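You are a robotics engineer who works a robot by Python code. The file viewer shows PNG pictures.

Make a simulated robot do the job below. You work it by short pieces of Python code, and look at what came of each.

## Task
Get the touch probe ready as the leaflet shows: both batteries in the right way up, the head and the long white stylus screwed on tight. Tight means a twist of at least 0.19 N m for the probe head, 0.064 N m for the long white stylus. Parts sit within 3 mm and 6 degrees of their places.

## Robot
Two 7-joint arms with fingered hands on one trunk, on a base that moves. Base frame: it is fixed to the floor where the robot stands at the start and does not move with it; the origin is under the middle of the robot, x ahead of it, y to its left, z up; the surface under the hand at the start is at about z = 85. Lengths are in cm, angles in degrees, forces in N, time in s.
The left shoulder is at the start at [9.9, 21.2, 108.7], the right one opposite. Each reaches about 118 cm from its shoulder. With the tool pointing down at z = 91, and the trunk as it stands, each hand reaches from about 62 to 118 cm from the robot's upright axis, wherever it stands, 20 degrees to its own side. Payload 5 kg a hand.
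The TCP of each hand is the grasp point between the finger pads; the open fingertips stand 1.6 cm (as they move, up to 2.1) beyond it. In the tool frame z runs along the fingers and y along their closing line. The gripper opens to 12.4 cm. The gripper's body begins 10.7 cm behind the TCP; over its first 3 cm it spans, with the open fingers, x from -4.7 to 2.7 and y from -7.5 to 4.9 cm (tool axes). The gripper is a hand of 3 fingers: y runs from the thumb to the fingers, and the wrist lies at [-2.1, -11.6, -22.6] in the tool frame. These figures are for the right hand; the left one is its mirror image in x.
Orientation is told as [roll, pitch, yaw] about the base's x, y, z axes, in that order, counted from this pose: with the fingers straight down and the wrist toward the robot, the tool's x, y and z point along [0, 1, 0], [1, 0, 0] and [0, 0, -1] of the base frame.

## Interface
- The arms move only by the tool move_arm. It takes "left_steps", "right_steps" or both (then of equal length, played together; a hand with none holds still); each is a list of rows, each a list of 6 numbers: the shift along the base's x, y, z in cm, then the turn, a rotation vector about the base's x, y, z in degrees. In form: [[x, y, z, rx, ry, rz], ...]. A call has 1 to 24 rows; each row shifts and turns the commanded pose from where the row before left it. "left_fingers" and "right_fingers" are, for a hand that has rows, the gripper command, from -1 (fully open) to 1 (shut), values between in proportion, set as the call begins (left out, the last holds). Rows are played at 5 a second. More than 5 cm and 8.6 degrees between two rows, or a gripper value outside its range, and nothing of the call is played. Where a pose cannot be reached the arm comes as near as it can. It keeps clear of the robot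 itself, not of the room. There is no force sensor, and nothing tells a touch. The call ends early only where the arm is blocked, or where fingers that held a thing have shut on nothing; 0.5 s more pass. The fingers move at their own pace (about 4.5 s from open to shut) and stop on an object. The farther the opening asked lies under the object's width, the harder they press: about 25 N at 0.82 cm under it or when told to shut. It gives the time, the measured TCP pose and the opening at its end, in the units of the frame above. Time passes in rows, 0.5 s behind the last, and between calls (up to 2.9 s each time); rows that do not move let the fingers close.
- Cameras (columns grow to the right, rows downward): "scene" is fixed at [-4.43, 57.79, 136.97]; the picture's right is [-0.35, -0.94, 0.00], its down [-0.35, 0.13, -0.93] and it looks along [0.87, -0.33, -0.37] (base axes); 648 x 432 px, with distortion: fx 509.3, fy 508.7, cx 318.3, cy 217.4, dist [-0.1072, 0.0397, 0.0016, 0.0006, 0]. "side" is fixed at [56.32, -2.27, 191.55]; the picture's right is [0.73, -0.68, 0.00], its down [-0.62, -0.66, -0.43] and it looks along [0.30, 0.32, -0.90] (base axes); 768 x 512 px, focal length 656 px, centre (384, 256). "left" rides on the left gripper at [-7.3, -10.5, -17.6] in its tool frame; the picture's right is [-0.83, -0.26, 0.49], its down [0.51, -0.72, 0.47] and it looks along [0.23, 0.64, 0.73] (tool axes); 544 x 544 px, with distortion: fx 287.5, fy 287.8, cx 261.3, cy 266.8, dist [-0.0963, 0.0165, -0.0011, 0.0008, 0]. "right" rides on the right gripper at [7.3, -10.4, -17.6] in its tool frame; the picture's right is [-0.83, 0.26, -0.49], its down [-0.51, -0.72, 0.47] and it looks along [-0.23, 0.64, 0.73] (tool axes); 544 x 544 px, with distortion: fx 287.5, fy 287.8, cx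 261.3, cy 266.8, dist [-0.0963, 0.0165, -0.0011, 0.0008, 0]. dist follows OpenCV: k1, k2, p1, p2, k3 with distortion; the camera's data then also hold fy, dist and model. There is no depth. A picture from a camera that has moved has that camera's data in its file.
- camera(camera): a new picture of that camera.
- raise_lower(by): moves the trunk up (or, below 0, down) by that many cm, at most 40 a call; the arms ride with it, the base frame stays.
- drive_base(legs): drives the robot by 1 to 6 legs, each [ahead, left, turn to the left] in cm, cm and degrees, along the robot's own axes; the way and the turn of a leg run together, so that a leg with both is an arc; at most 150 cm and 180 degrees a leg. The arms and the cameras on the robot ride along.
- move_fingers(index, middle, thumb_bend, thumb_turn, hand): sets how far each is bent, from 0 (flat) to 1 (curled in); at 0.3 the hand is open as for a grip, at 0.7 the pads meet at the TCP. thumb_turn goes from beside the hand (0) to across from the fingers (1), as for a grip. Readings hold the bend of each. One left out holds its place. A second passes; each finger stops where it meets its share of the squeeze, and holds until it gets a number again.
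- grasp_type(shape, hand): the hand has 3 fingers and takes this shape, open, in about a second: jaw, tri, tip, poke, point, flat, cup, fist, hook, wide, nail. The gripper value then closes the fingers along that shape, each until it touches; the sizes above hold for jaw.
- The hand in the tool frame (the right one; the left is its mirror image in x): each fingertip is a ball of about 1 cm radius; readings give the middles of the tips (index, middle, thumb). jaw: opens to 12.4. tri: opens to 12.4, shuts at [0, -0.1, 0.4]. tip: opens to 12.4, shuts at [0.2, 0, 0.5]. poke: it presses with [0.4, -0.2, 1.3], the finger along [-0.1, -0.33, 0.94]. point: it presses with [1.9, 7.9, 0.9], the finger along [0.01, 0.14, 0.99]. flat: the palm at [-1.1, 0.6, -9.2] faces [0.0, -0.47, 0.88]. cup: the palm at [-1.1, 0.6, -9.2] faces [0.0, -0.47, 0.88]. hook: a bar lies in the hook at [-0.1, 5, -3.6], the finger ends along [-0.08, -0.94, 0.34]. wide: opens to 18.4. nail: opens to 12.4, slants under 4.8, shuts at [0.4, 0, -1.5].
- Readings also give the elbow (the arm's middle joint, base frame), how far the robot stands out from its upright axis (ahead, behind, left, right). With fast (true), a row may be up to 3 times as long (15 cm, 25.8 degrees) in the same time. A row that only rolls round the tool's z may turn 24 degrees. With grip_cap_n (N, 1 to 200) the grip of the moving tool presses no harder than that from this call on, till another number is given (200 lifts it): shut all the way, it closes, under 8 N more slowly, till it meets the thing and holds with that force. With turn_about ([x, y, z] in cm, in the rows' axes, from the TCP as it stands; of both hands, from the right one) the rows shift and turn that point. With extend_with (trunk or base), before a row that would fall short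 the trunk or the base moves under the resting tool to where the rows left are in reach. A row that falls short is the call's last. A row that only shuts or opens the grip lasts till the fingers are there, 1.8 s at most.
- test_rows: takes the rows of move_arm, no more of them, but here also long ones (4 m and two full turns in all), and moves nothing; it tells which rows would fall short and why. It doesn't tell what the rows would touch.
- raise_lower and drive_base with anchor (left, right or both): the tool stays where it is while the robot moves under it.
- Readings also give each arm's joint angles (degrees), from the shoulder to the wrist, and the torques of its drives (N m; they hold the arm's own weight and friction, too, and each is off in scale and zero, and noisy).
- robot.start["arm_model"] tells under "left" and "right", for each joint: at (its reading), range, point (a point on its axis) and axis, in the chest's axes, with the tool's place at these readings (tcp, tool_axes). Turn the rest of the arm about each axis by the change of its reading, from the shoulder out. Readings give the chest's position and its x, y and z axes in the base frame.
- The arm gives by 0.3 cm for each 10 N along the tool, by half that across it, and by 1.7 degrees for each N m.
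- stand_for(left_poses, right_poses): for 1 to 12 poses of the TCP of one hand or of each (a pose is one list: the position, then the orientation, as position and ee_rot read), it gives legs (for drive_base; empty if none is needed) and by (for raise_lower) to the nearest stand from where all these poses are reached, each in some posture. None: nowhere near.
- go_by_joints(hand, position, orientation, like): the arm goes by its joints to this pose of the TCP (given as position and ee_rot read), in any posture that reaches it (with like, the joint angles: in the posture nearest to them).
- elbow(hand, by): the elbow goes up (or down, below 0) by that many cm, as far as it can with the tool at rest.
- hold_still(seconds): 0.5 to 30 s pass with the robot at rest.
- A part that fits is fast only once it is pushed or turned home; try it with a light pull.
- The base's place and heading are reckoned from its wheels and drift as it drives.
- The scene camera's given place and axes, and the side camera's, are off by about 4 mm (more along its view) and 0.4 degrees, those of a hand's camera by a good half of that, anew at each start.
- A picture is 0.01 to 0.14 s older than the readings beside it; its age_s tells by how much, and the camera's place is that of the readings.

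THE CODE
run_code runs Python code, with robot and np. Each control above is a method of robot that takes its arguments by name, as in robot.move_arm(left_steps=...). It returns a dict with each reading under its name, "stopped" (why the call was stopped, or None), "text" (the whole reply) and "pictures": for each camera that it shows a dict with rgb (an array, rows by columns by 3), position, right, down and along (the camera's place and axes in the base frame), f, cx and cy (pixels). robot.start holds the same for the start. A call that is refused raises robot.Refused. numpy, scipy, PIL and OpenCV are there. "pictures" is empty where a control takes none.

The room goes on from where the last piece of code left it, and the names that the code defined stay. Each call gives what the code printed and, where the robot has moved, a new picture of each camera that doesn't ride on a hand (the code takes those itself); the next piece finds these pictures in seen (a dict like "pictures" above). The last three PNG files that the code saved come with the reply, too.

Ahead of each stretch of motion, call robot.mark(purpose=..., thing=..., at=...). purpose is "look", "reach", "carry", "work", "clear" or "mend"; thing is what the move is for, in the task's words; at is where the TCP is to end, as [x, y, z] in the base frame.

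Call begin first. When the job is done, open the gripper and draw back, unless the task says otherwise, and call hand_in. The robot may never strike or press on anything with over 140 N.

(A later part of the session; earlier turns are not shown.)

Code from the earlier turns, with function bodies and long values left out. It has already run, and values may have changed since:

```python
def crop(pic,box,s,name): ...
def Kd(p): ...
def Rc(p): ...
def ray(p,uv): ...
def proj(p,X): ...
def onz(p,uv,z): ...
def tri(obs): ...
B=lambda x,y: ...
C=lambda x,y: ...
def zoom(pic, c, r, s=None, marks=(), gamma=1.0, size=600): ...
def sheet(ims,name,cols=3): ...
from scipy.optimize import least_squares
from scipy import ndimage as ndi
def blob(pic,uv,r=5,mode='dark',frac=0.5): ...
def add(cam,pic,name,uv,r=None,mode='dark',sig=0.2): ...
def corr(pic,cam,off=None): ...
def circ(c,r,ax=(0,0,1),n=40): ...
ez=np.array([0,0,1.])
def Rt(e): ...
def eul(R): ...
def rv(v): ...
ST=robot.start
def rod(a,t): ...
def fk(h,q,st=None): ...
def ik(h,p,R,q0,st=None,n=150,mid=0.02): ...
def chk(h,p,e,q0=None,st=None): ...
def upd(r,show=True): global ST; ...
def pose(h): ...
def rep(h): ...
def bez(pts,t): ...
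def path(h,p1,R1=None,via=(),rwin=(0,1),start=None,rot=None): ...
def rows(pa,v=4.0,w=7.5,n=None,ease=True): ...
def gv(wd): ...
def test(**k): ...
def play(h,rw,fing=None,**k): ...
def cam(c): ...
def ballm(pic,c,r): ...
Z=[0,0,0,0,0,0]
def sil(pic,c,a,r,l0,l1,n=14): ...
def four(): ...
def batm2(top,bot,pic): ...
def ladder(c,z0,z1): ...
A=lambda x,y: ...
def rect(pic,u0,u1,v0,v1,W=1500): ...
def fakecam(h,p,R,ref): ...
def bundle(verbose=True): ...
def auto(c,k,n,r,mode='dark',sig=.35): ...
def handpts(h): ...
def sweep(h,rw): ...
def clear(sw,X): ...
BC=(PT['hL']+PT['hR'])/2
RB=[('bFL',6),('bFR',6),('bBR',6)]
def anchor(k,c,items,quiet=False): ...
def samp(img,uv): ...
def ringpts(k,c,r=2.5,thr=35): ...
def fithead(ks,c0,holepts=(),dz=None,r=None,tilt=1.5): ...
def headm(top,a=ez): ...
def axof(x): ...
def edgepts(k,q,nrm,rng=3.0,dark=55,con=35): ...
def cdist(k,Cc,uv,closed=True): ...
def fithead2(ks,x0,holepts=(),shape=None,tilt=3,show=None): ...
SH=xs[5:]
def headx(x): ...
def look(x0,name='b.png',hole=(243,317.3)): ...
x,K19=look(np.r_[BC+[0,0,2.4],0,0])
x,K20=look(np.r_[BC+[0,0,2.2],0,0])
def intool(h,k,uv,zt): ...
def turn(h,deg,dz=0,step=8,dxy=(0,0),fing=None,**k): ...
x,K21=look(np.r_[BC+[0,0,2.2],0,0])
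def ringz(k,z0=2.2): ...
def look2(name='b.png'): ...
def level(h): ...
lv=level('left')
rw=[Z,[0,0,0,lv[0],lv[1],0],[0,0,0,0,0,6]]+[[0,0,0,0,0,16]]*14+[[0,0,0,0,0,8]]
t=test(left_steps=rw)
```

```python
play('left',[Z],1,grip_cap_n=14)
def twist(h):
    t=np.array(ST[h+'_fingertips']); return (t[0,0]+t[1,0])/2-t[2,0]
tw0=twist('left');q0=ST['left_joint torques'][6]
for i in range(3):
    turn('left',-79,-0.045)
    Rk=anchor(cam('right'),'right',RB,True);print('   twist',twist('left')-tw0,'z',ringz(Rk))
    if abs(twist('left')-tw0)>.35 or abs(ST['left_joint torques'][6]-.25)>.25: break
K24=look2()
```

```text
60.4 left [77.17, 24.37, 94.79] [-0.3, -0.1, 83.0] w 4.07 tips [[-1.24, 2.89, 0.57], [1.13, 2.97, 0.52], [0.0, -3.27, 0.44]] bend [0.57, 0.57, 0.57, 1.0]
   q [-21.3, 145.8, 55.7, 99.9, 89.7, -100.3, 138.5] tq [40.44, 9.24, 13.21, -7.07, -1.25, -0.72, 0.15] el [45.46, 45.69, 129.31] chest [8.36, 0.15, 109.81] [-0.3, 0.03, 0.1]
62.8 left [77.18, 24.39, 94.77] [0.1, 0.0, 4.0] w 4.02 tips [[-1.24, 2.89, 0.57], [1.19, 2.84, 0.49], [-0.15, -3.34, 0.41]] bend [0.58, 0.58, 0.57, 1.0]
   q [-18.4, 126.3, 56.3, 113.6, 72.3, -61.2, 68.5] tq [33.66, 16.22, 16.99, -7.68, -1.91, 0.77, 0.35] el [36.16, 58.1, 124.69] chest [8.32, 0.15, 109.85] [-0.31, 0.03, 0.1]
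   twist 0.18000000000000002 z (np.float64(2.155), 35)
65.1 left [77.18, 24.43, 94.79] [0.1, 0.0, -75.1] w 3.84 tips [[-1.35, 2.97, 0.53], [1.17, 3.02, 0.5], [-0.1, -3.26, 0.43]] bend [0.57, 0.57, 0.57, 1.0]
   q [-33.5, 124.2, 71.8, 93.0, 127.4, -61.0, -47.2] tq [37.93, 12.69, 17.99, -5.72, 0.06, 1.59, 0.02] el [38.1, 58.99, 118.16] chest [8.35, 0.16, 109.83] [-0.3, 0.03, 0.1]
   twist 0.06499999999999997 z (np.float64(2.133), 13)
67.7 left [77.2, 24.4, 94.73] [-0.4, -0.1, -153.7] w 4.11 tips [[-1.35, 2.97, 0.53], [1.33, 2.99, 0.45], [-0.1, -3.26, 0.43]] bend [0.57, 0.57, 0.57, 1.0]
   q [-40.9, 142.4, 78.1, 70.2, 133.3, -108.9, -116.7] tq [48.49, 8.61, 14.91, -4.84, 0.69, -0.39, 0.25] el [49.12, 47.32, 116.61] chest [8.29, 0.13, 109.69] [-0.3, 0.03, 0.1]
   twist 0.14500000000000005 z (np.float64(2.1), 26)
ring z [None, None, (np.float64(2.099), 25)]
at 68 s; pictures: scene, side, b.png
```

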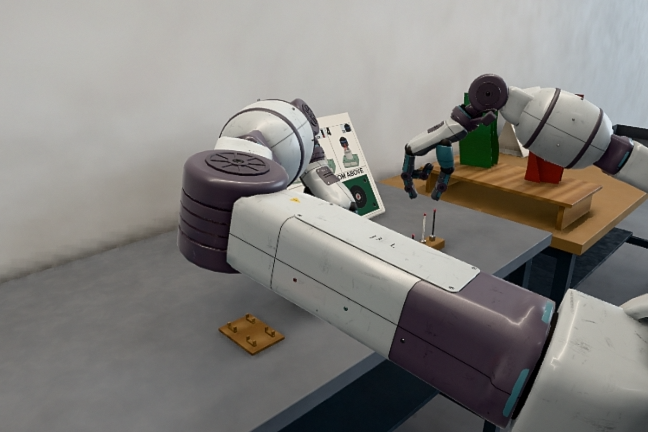

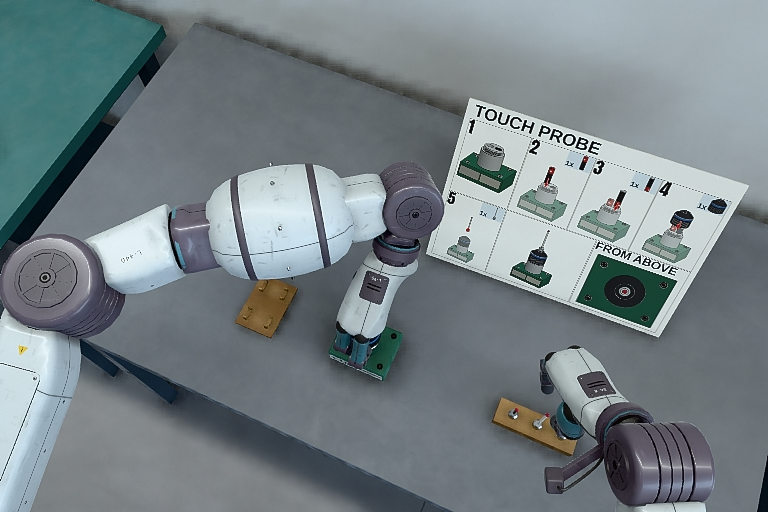

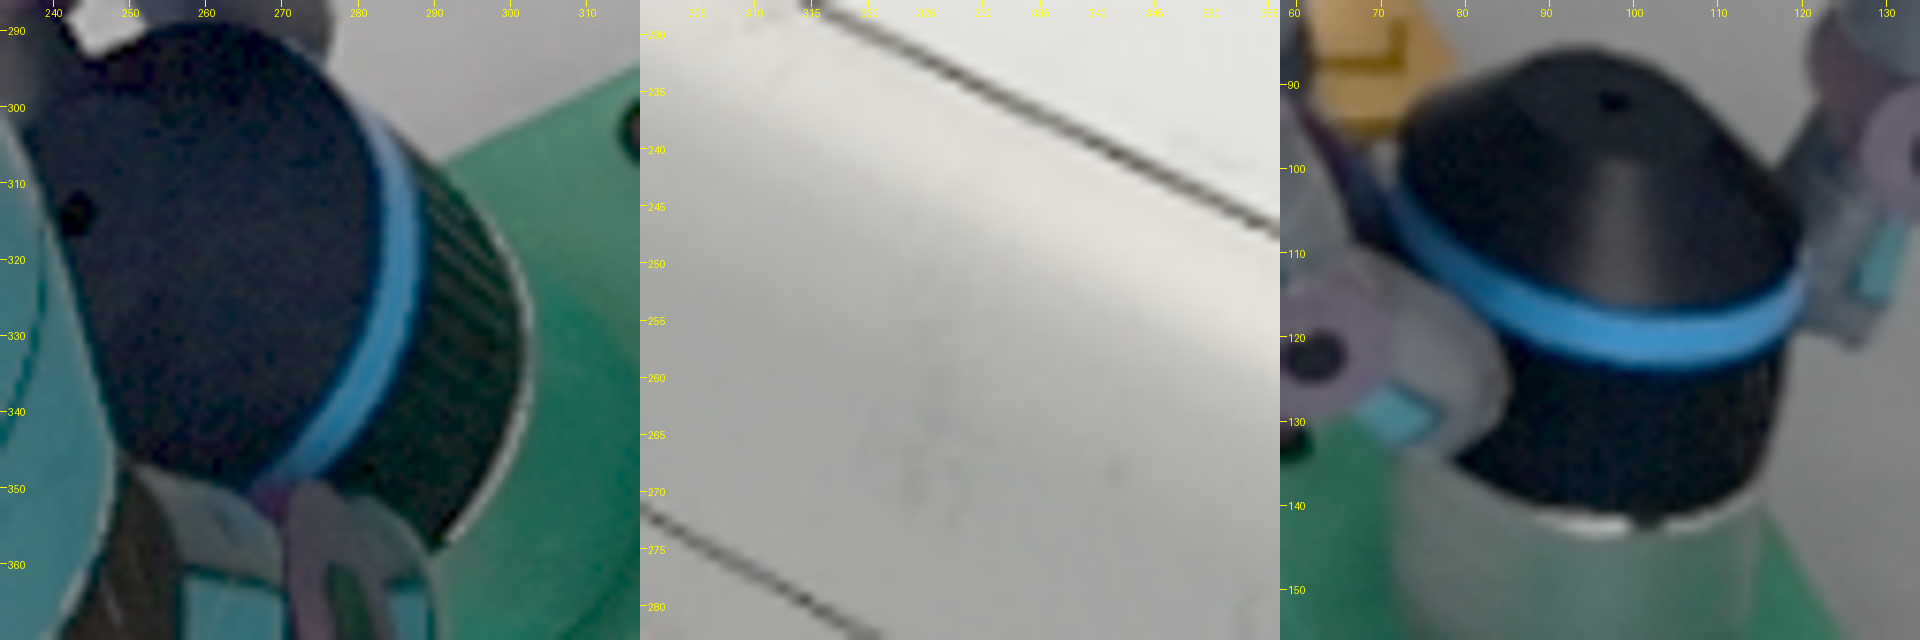

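```python
def rewind(h,deg,wd,step=16):
    n=int(np.ceil((deg-14)/step)); rw=[Z,Z,[0,0,0,0,0,6]]+[[0,0,0,0,0,(deg-14)/n]]*n+[[0,0,0,0,0,8]]
    return play(h,rw,gv(wd))
rewind('left',237,6.4)
play('left',[Z],1,grip_cap_n=14)
tw0=twist('left');LS=[cam('left')]
for i in range(3):
    turn('left',-79,-0.033)
    Rk=anchor(cam('right'),'right',RB,True);print('   twist',twist('left')-tw0,'z',ringz(Rk));LS.append(cam('left'))
    if abs(twist('left')-tw0)>.35 or abs(ST['left_joint torques'][6]-.2)>.27: break
K25=look2()
sheet([zoom(k,(265,328),55,gamma=.45,size=480) for k in LS],'a.png',4)
```

```text
72.9 left [77.28, 24.55, 94.69] [-0.4, 0.3, 83.1] w 6.31 tips [[-1.18, 4.08, 0.5], [1.21, 4.11, 0.5], [0.0, -4.33, 0.3]] bend [0.49, 0.49, 0.49, 1.0]
   q [-22.3, 145.1, 57.1, 99.8, 89.0, -101.0, 138.4] tq [40.28, 9.35, 13.43, -7.81, -1.22, -0.68, 0.21] el [45.89, 46.13, 128.54] chest [8.31, 0.01, 109.81] [-0.3, 0.03, 0.1]
74.5 left [77.31, 24.53, 94.66] [-0.3, 0.1, 83.0] w 4.16 tips [[-1.24, 2.83, 0.55], [1.19, 2.92, 0.36], [-0.02, -3.29, 0.26]] bend [0.58, 0.57, 0.57, 1.0]
   q [-22.3, 145.2, 57.0, 99.8, 88.9, -101.0, 138.3] tq [40.16, 9.95, 13.79, -7.25, -1.3, -0.83, 0.35] el [46.13, 46.09, 128.43] chest [8.33, -0.01, 109.8] [-0.3, 0.03, 0.1]
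77.2 left [77.15, 24.42, 94.72] [-0.2, -0.2, 4.0] w 4.07 tips [[-1.24, 2.83, 0.55], [1.2, 2.93, 0.42], [-0.18, -3.24, 0.39]] bend [0.58, 0.58, 0.57, 1.0]
   q [-18.9, 126.0, 56.9, 113.7, 72.0, -61.1, 68.7] tq [34.69, 14.5, 17.47, -7.89, -1.95, 0.44, 0.32] el [36.13, 57.83, 124.57] chest [8.33, -0.04, 109.8] [-0.3, 0.03, 0.1]
   twist 0.165 z (np.float64(2.064), 34)
79.6 left [76.97, 24.35, 94.65] [-0.2, -0.1, -75.0] w 4.05 tips [[-1.28, 2.92, 0.5], [1.16, 3.03, 0.55], [-0.1, -3.39, 0.34]] bend [0.58, 0.57, 0.57, 1.0]
   q [-34.1, 124.1, 72.5, 93.1, 127.1, -61.1, -46.7] tq [39.18, 11.39, 17.97, -6.34, 0.07, 1.55, 0.06] el [38.17, 58.96, 117.76] chest [8.31, -0.01, 109.82] [-0.3, 0.03, 0.1]
   twist 0.04499999999999997 z (np.float64(2.057), 12)
82.0 left [77.14, 24.61, 94.73] [0.0, 0.0, -153.7] w 4.04 tips [[-1.28, 2.92, 0.5], [1.29, 3.0, 0.48], [0.02, -3.23, 0.41]] bend [0.57, 0.57, 0.57, 1.0]
   q [-42.1, 141.9, 80.1, 70.5, 132.2, -109.2, -116.2] tq [46.51, 8.93, 15.8, -4.86, 0.52, -0.12, 0.23] el [49.23, 47.86, 116.16] chest [8.3, 0.0, 109.84] [-0.3, 0.03, 0.1]
   twist -0.009999999999999974 z (np.float64(1.985), 25)
ring z [None, None, (np.float64(1.984), 25)]
at 82 s; pictures: scene, side, b.png, a.png
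```

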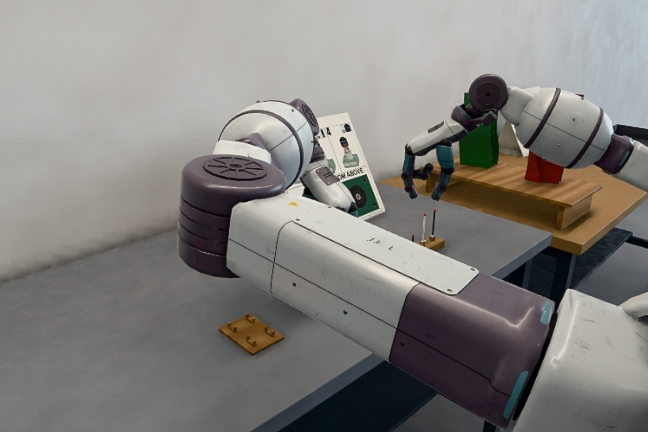

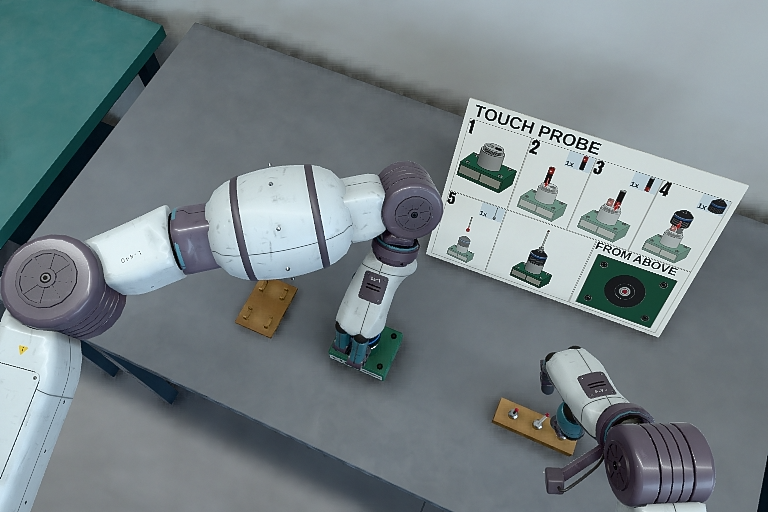

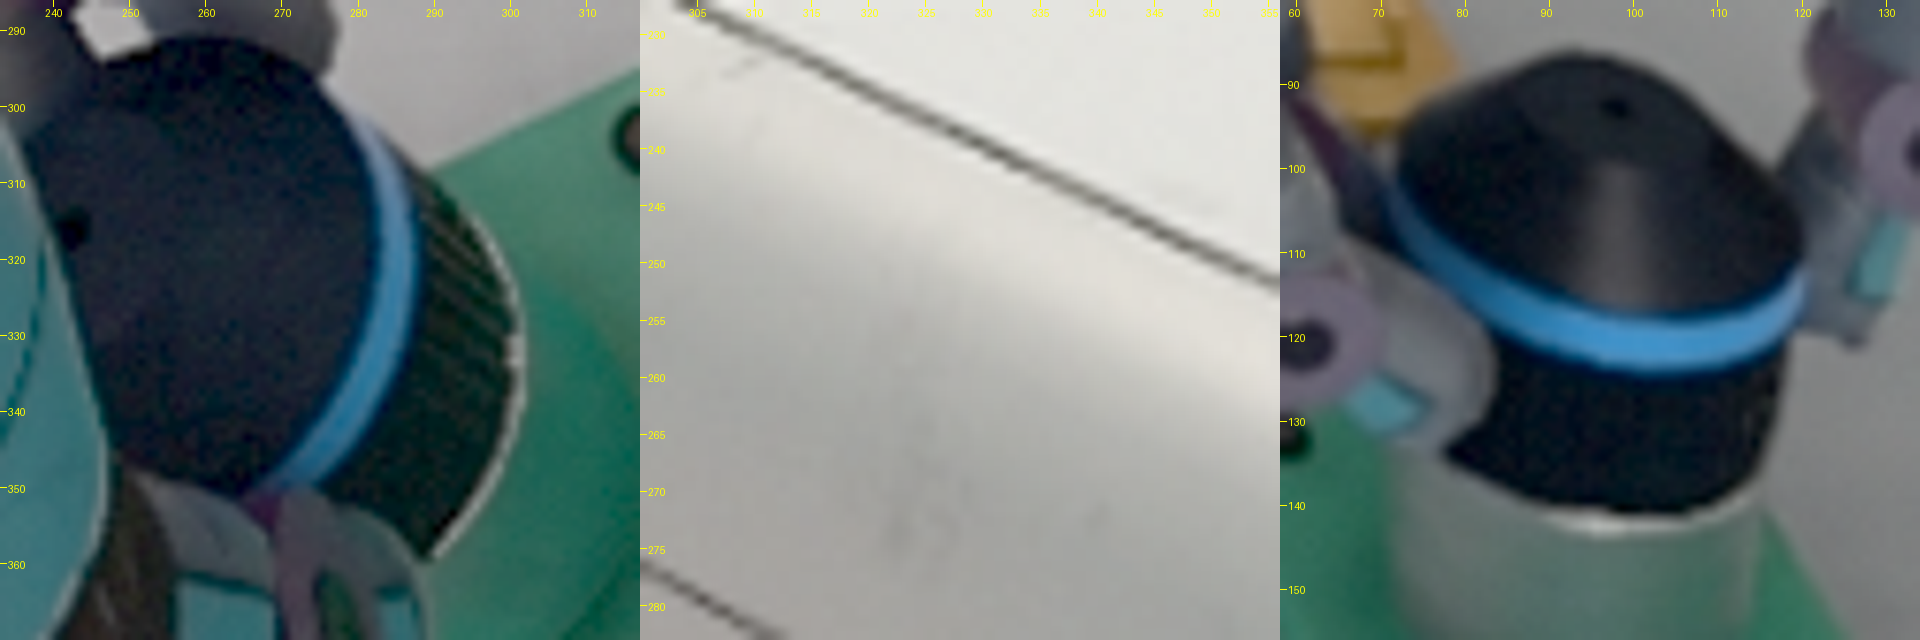

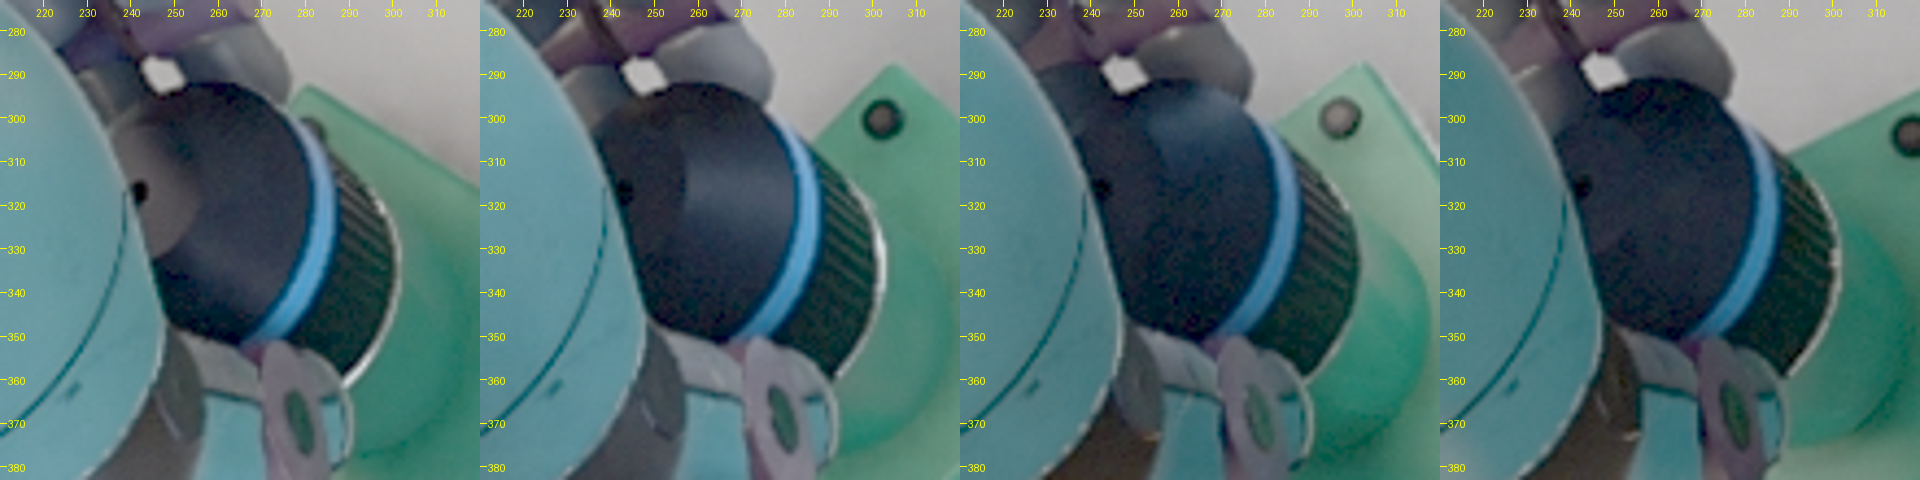

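```python
rewind('left',230,6.4)
play('left',[Z],1,grip_cap_n=14)
tw0=twist('left');LS=[cam('left')]
for i in range(3):
    turn('left',-36,-0.015,step=7.2)
    Rk=anchor(cam('right'),'right',RB,True);print('   twist',twist('left')-tw0,'z',ringz(Rk,2.0));LS.append(cam('left'))
    if abs(twist('left')-tw0)>.35 or abs(ST['left_joint torques'][6]-.25)>.25: break
K26=look2()
sheet([zoom(k,(265,328),55,gamma=.45,size=480) for k in LS],'a.png',4)
```

```text
87.2 left [77.3, 24.49, 94.76] [-0.3, 0.2, 76.0] w 6.36 tips [[-1.3, 4.2, 0.53], [1.26, 4.2, 0.55], [-0.08, -4.29, 0.37]] bend [0.49, 0.49, 0.49, 1.0]
   q [-19.9, 144.8, 54.4, 102.3, 87.2, -96.6, 133.3] tq [38.42, 10.97, 13.71, -6.26, -1.16, -0.44, 0.15] el [44.65, 46.33, 129.82] chest [8.2, 0.01, 109.88] [-0.3, 0.03, 0.1]
89.1 left [77.29, 24.47, 94.75] [-0.4, -0.1, 76.0] w 3.88 tips [[-1.35, 2.77, 0.53], [1.22, 2.92, 0.42], [-0.04, -3.3, 0.38]] bend [0.58, 0.58, 0.57, 1.0]
   q [-19.9, 144.8, 54.3, 102.4, 87.1, -96.7, 133.4] tq [39.6, 11.23, 14.17, -7.38, -1.27, -0.08, 0.39] el [44.6, 46.51, 129.87] chest [8.21, -0.02, 109.88] [-0.3, 0.03, 0.1]
90.8 left [77.32, 24.46, 94.76] [0.0, -0.1, 40.2] w 3.82 tips [[-1.18, 2.77, 0.58], [1.13, 2.8, 0.51], [-0.16, -3.39, 0.47]] bend [0.58, 0.58, 0.57, 1.0]
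   q [-18.1, 135.7, 54.9, 111.6, 73.4, -81.1, 105.1] tq [37.34, 12.9, 14.94, -7.33, -2.03, -0.12, 0.43] el [40.33, 52.17, 128.65] chest [8.23, -0.02, 109.89] [-0.3, 0.03, 0.1]
   twist 0.16000000000000003 z (np.float64(1.977), 26)
92.4 left [77.25, 24.56, 94.7] [0.0, 0.0, 4.2] w 3.78 tips [[-1.22, 2.72, 0.55], [1.16, 2.86, 0.57], [-0.16, -3.39, 0.47]] bend [0.58, 0.58, 0.56, 1.0]
   q [-17.2, 126.7, 54.7, 113.6, 72.6, -60.2, 69.1] tq [33.38, 15.33, 17.03, -6.99, -1.34, 0.43, 0.37] el [36.14, 57.71, 125.1] chest [8.31, -0.11, 109.89] [-0.3, 0.03, 0.1]
   twist 0.15500000000000003 z (np.float64(1.972), 34)
94.0 left [77.23, 24.31, 94.83] [-0.2, -0.1, -31.9] w 3.84 tips [[-1.22, 2.72, 0.55], [1.33, 2.81, 0.56], [-0.1, -3.34, 0.4]] bend [0.58, 0.58, 0.57, 1.0]
   q [-21.1, 121.8, 58.6, 107.5, 95.5, -46.5, 16.3] tq [36.37, 14.23, 18.75, -7.64, -1.11, 1.47, 0.26] el [33.91, 60.29, 121.98] chest [8.32, -0.09, 109.82] [-0.3, 0.03, 0.1]
   twist 0.1800000000000001 z (np.float64(1.966), 25)
ring z [None, (np.float64(1.899), 8), (np.float64(1.967), 25)]
at 94 s; pictures: scene, side, b.png, a.png
```

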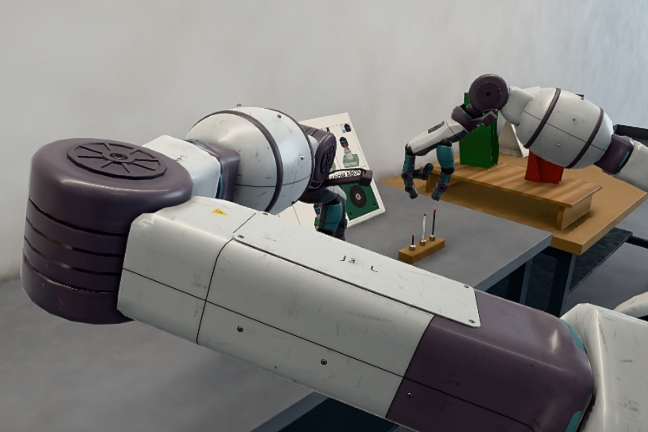

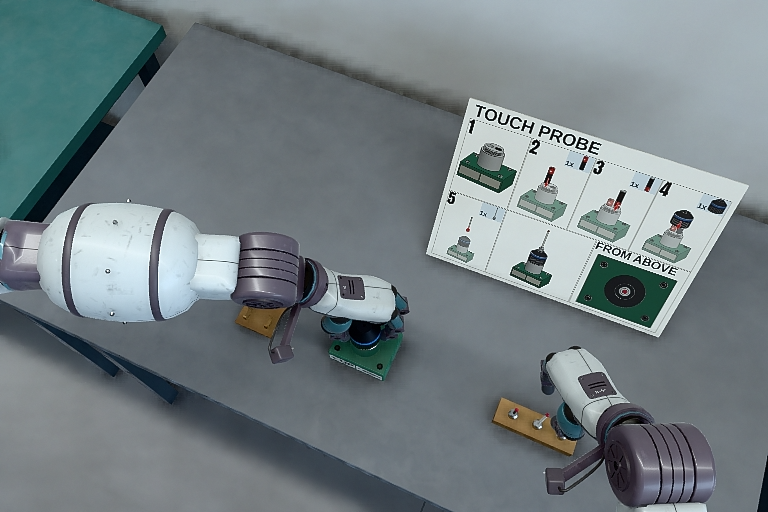

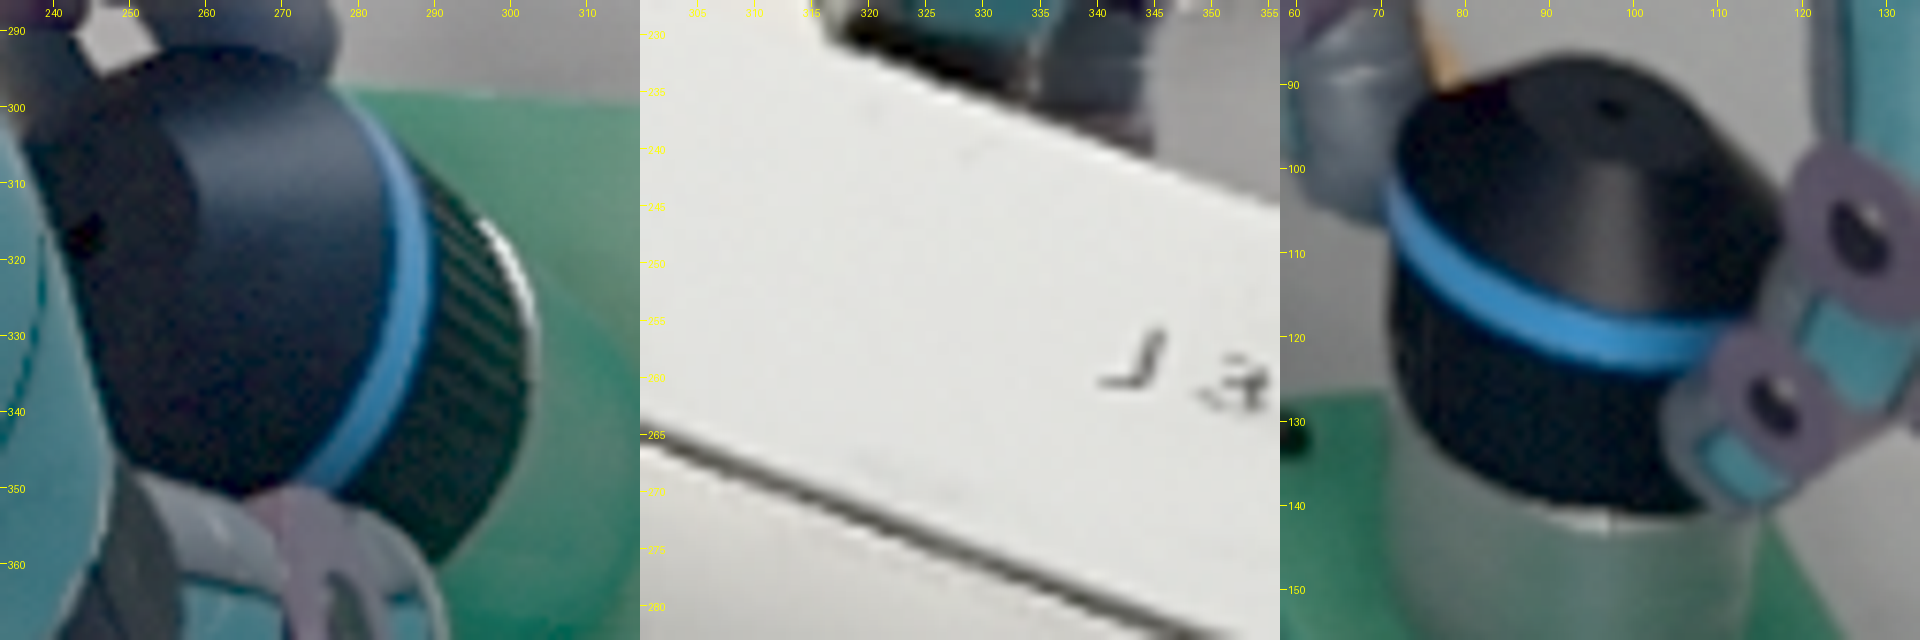

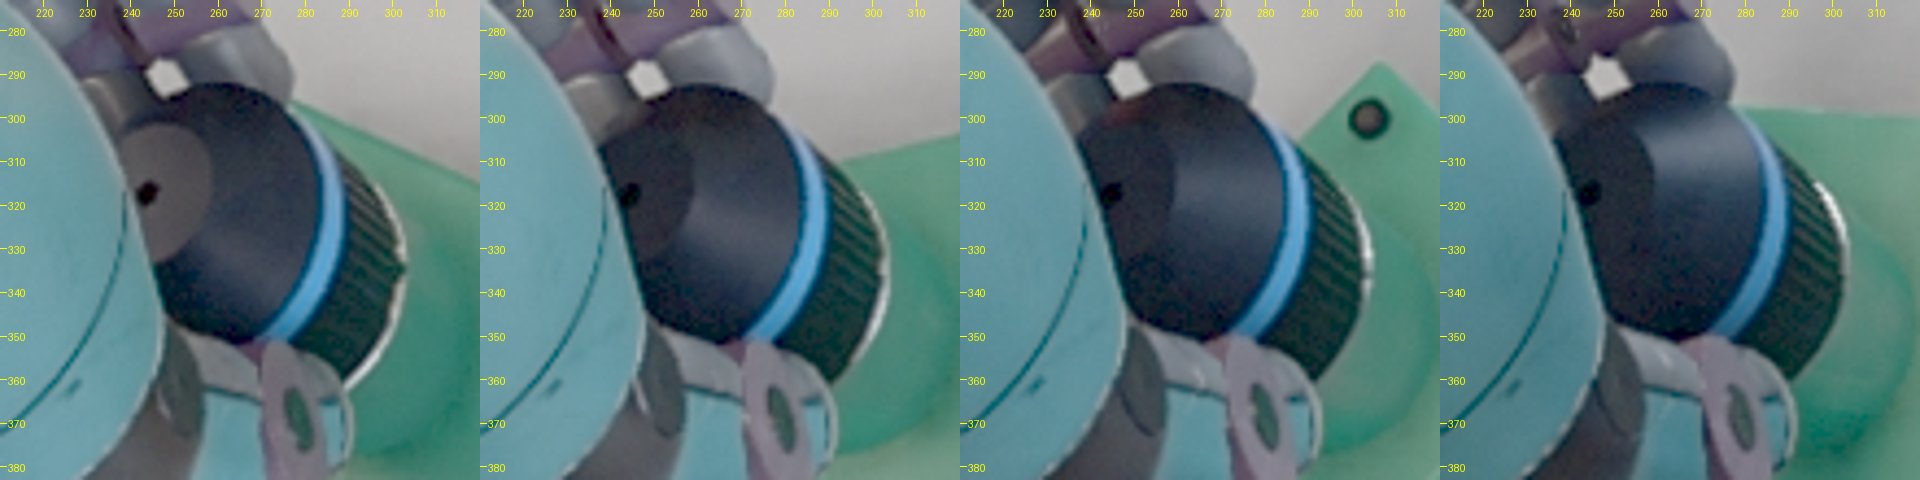

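```python
LS=[LS[-1]]
for i in range(3):
    turn('left',-40,-0.017,step=8)
    Rk=anchor(cam('right'),'right',RB,True);print('   twist',twist('left')-tw0,'z',ringz(Rk,2.0));LS.append(cam('left'))
    if abs(twist('left')-tw0)>.4 or abs(ST['left_joint torques'][6]-.15)>.25: break
K27=look2()
sheet([zoom(k,(265,328),55,gamma=.45,size=480) for k in LS],'a.png',4)
```

```text
95.5 left [77.19, 24.36, 94.79] [-0.2, 0.0, -71.9] w 3.9 tips [[-1.31, 2.9, 0.47], [1.31, 2.89, 0.69], [-0.1, -3.34, 0.4]] bend [0.58, 0.57, 0.57, 1.0]
   q [-32.9, 123.7, 71.1, 94.1, 126.1, -59.3, -43.5] tq [38.09, 10.47, 18.01, -6.86, -0.28, 1.32, 0.1] el [37.85, 59.1, 117.9] chest [8.3, -0.07, 109.81] [-0.3, 0.03, 0.1]
   twist 0.12500000000000006 z (np.float64(1.944), 11)
97.1 left [77.18, 24.41, 94.61] [-0.3, -0.3, -111.7] w 3.83 tips [[-1.31, 2.9, 0.47], [1.24, 2.91, 0.61], [-0.01, -3.24, 0.41]] bend [0.57, 0.57, 0.57, 1.0]
   q [-39.0, 132.4, 76.8, 79.5, 137.2, -84.5, -83.0] tq [43.97, 8.28, 17.57, -5.55, 0.22, 1.13, -0.01] el [43.73, 53.94, 116.77] chest [8.27, -0.06, 109.81] [-0.3, 0.03, 0.1]
   twist 2.7755575615628914e-17 z (np.float64(1.905), 14)
98.4 left [77.2, 24.4, 94.57] [0.0, -0.3, -151.8] w 3.97 tips [[-1.31, 2.9, 0.47], [1.24, 2.91, 0.61], [0.01, -3.19, 0.31]] bend [0.57, 0.57, 0.57, 1.0]
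   q [-41.9, 141.7, 79.2, 70.4, 133.3, -107.9, -115.2] tq [47.17, 6.11, 15.59, -4.7, 0.53, 0.34, 0.21] el [48.94, 48.06, 116.3] chest [8.27, -0.19, 110.05] [-0.3, 0.03, 0.1]
   twist -0.019999999999999976 z (np.float64(1.908), 24)
ring z [None, None, (np.float64(1.908), 24)]
at 98 s; pictures: scene, side, b.png, a.png
```

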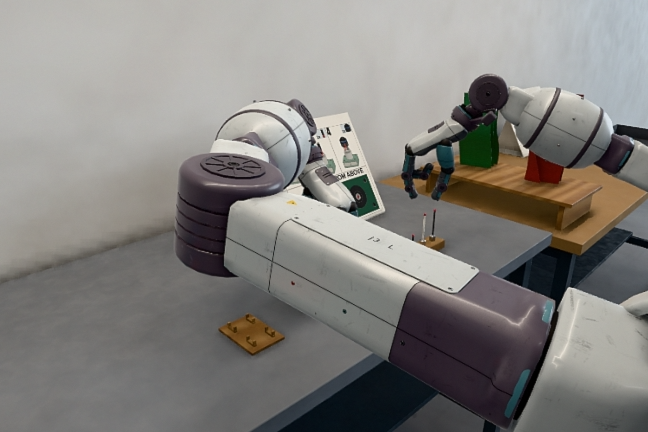

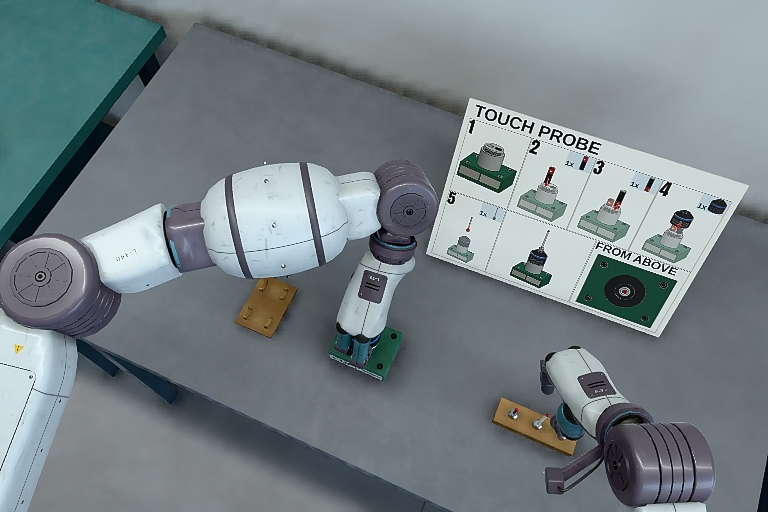

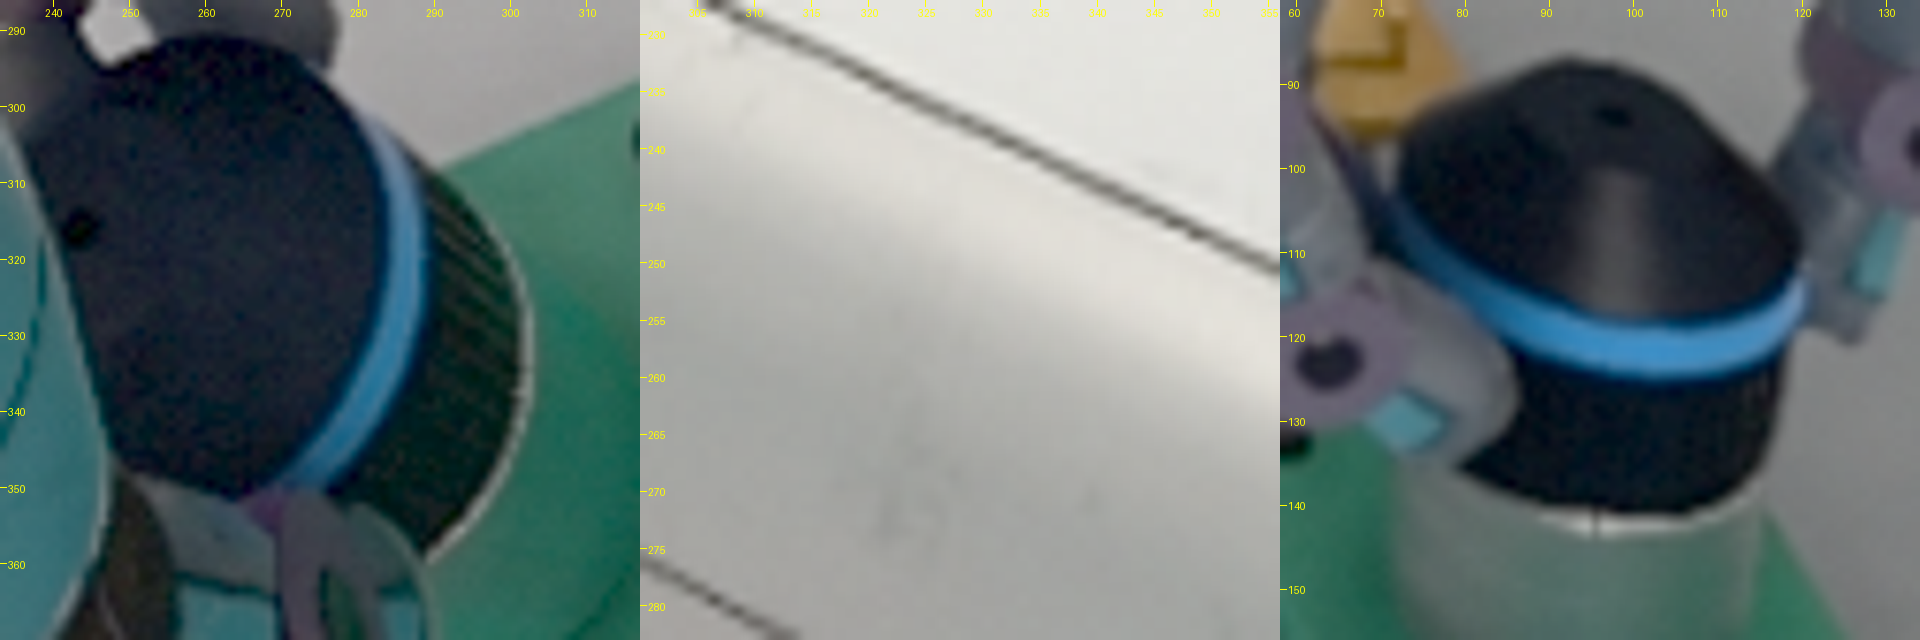

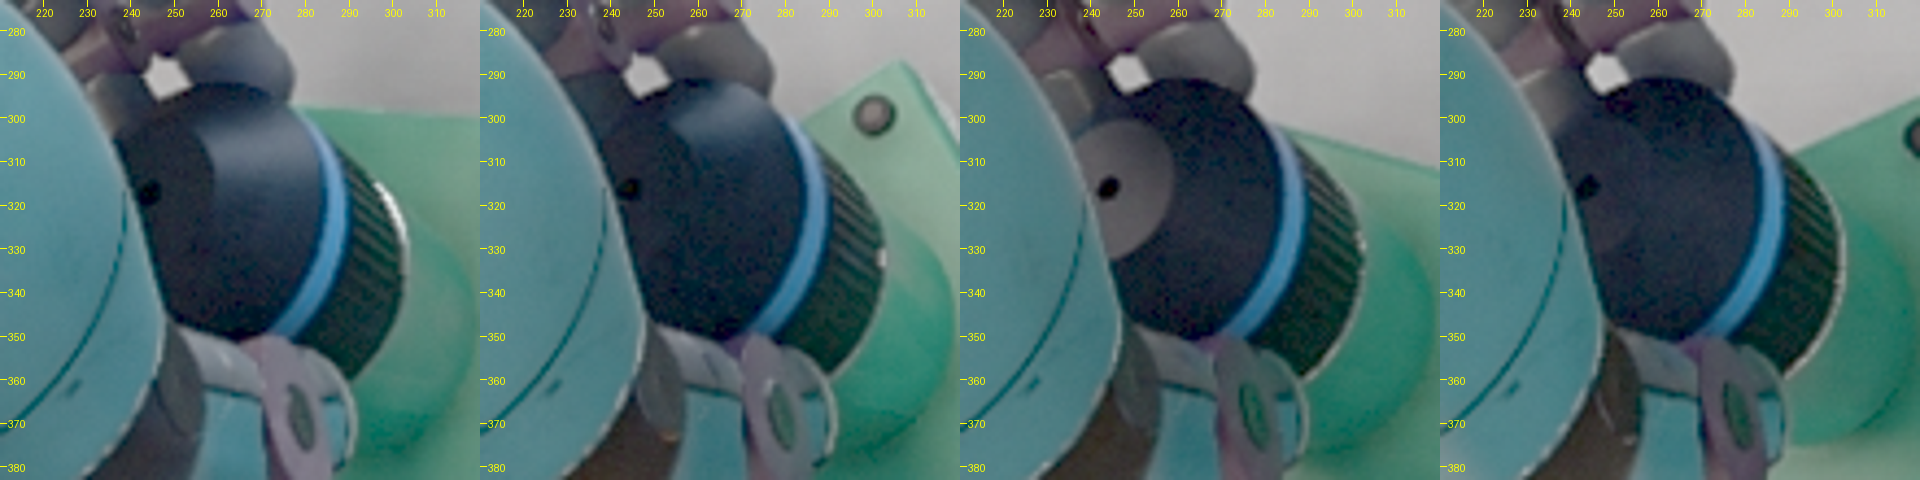

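```python
def knurl(k,zr=1.9):
    uv=ringpts(k,BC+[0,0,zr]); u0=proj(k,BC+[0,0,zr+SH[0]])[0]
    s=least_squares(lambda d:np.r_[cdist(k,circ(BC+[d[0],d[1],zr],SH[1],ez,240),uv)/.4,d/.5],[0,0],loss='cauchy')
    c=BC+[s.x[0],s.x[1],zr]; a0=np.arctan2(-k['along'][1],-k['along'][0])
    th=np.radians(np.arange(-20,80,.25));g=k['rgb'].astype(float).mean(2);rowsv=[]
    for dz in np.linspace(.75,2.1,14):
        rowsv.append(samp(g,proj(k,c+np.c_[2.47*np.cos(a0+th),2.47*np.sin(a0+th),-dz+0*th])))
    v=np.log(np.mean(rowsv,0)+5);v=v-ndi.gaussian_filter1d(v,16);v*=np.hanning(len(v));return th,v,np.array(rowsv)
Ns=np.arange(25,90);sp=0
for k in LS:
    th,v,rr=knurl(k);sp=sp+np.abs(np.exp(-1j*Ns[:,None]*th)@v)
NK=Ns[sp.argmax()];print(NK,sp.round())
def kph(k,zr=1.9):
    th,v,_=knurl(k,zr);z=np.exp(-1j*NK*(th-np.radians(40)))@v;return round(float(np.degrees(np.angle(z))/NK),2),round(float(abs(z)),1)
print([kph(k) for k in LS],360/NK)
```

```text
44 [ 9. 10. 10.  9.  9.  9. 11. 11.  9.  7.  7.  9.  8.  3.  6. 16. 27. 35. 40. 41. 39. 37. 37. 37. 37. 33. 28. 20. 13.  7.  5.  6.  6.  6.  5.  4.  4.  3.  3.
  3.  3.  4.  4.  3.  3.  2.  2.  1.  2.  2.  2.  2.  2.  2.  2.  1.  1.  2.  3.  3.  3.  3.  2.  2.  1.]
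[(1.61, 11.3), (1.21, 10.7), (3.72, 10.4), (2.8, 8.4)] 8.181818181818182
at 98 s; pictures: none, as the robot has not moved
```

```python
rewind('left',228,6.4)
play('left',[Z],1,grip_cap_n=14)
tw0=twist('left');LS=[cam('left')];print(kph(LS[0]))
base7=lambda y:np.interp(y,[-155,-112,-75,-35,4,40,85],[.22,.02,.06,.25,.35,.38,.27])
for i in range(5):
    turn('left',-36,-0.015,step=7.2)
    Rk=anchor(cam('right'),'right',RB,True);LS.append(cam('left'));dq=ST['left_joint torques'][6]-base7(ST['left_ee_rot'][2])
    print('   twist %.2f dq7 %.2f'%(twist('left')-tw0,dq),'z',ringz(Rk,1.9),kph(LS[-1]))
    if abs(twist('left')-tw0)>.38 or abs(dq)>.2: break
K28=look2()
sheet([zoom(k,(265,328),55,gamma=.45,size=480) for k in LS],'a.png',3)
```

```text
103.7 left [77.14, 24.43, 94.69] [-0.3, 0.2, 76.0] w 6.28 tips [[-1.26, 4.21, 0.49], [1.23, 4.17, 0.46], [0.03, -4.29, 0.31]] bend [0.49, 0.49, 0.51, 1.0]
   q [-20.9, 144.1, 56.1, 102.4, 86.4, -98.0, 133.4] tq [37.99, 11.69, 13.6, -7.68, -1.37, -0.59, 0.18] el [44.93, 46.8, 129.15] chest [8.3, 0.04, 109.86] [-0.3, 0.03, 0.1]
105.3 left [77.15, 24.4, 94.66] [-0.2, 0.1, 76.0] w 4.2 tips [[-1.22, 2.92, 0.48], [1.18, 3.03, 0.38], [-0.03, -3.24, 0.33]] bend [0.57, 0.57, 0.56, 1.0]
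   q [-20.9, 144.2, 56.1, 102.4, 86.4, -98.0, 133.3] tq [38.91, 10.48, 13.73, -6.86, -1.22, -0.62, 0.24] el [44.93, 46.8, 129.15] chest [8.32, 0.0, 109.86] [-0.3, 0.03, 0.1]
(-3.08, 9.4)
106.7 left [77.18, 24.42, 94.65] [-0.3, 0.0, 40.2] w 4.11 tips [[-1.22, 2.92, 0.48], [1.16, 2.9, 0.5], [-0.04, -3.29, 0.36]] bend [0.58, 0.58, 0.57, 1.0]
   q [-18.6, 135.4, 55.8, 111.6, 73.2, -81.6, 104.9] tq [36.81, 14.25, 14.42, -7.41, -2.35, 0.16, 0.43] el [40.52, 52.72, 127.61] chest [8.17, 0.05, 109.79] [-0.31, 0.03, 0.1]
   twist -0.00 dq7 0.05 z (np.float64(1.888), 25) (-3.75, 10.0)
108.0 left [77.33, 24.37, 94.75] [-0.2, -0.2, 4.2] w 4.06 tips [[-1.22, 2.92, 0.48], [1.16, 2.9, 0.5], [-0.04, -3.32, 0.35]] bend [0.58, 0.58, 0.57, 1.0]
   q [-18.5, 126.2, 56.4, 113.6, 72.1, -61.0, 68.7] tq [33.07, 15.38, 16.32, -7.93, -1.96, 0.86, 0.39] el [36.25, 57.85, 124.57] chest [8.18, 0.06, 109.81] [-0.3, 0.03, 0.1]
   twist -0.00 dq7 0.04 z (np.float64(1.871), 35) (3.54, 12.7)
109.5 left [77.3, 24.34, 94.74] [-0.1, -0.1, -31.9] w 4.06 tips [[-1.22, 2.92, 0.48], [1.16, 2.9, 0.5], [-0.04, -3.32, 0.35]] bend [0.58, 0.58, 0.57, 1.0]
   q [-22.1, 121.6, 59.8, 107.4, 95.1, -47.1, 16.2] tq [32.81, 16.13, 17.43, -6.78, -0.47, 1.94, 0.13] el [34.28, 60.13, 121.9] chest [8.21, 0.0, 109.81] [-0.3, 0.03, 0.1]
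   twist -0.00 dq7 -0.13 z (np.float64(1.86), 25) (3.4, 13.5)
110.9 left [77.34, 24.39, 94.77] [-0.5, 0.0, -67.2] w 4.1 tips [[-1.1, 2.95, 0.49], [1.37, 2.93, 0.47], [-0.28, -3.17, 0.46]] bend [0.57, 0.58, 0.57, 1.0]
   q [-32.6, 123.0, 70.9, 95.6, 123.2, -57.2, -37.6] tq [36.09, 11.56, 17.97, -3.31, 0.82, 1.02, 0.15] el [37.24, 59.44, 118.36] chest [8.25, 0.03, 109.75] [-0.3, 0.03, 0.1]
   twist 0.41 dq7 0.05 z (np.float64(1.863), 14) (-3.47, 9.3)
ring z [(np.float64(1.886), 10), (np.float64(1.803), 9), (np.float64(1.863), 14)]
at 111 s; pictures: scene, side, b.png, a.png
```

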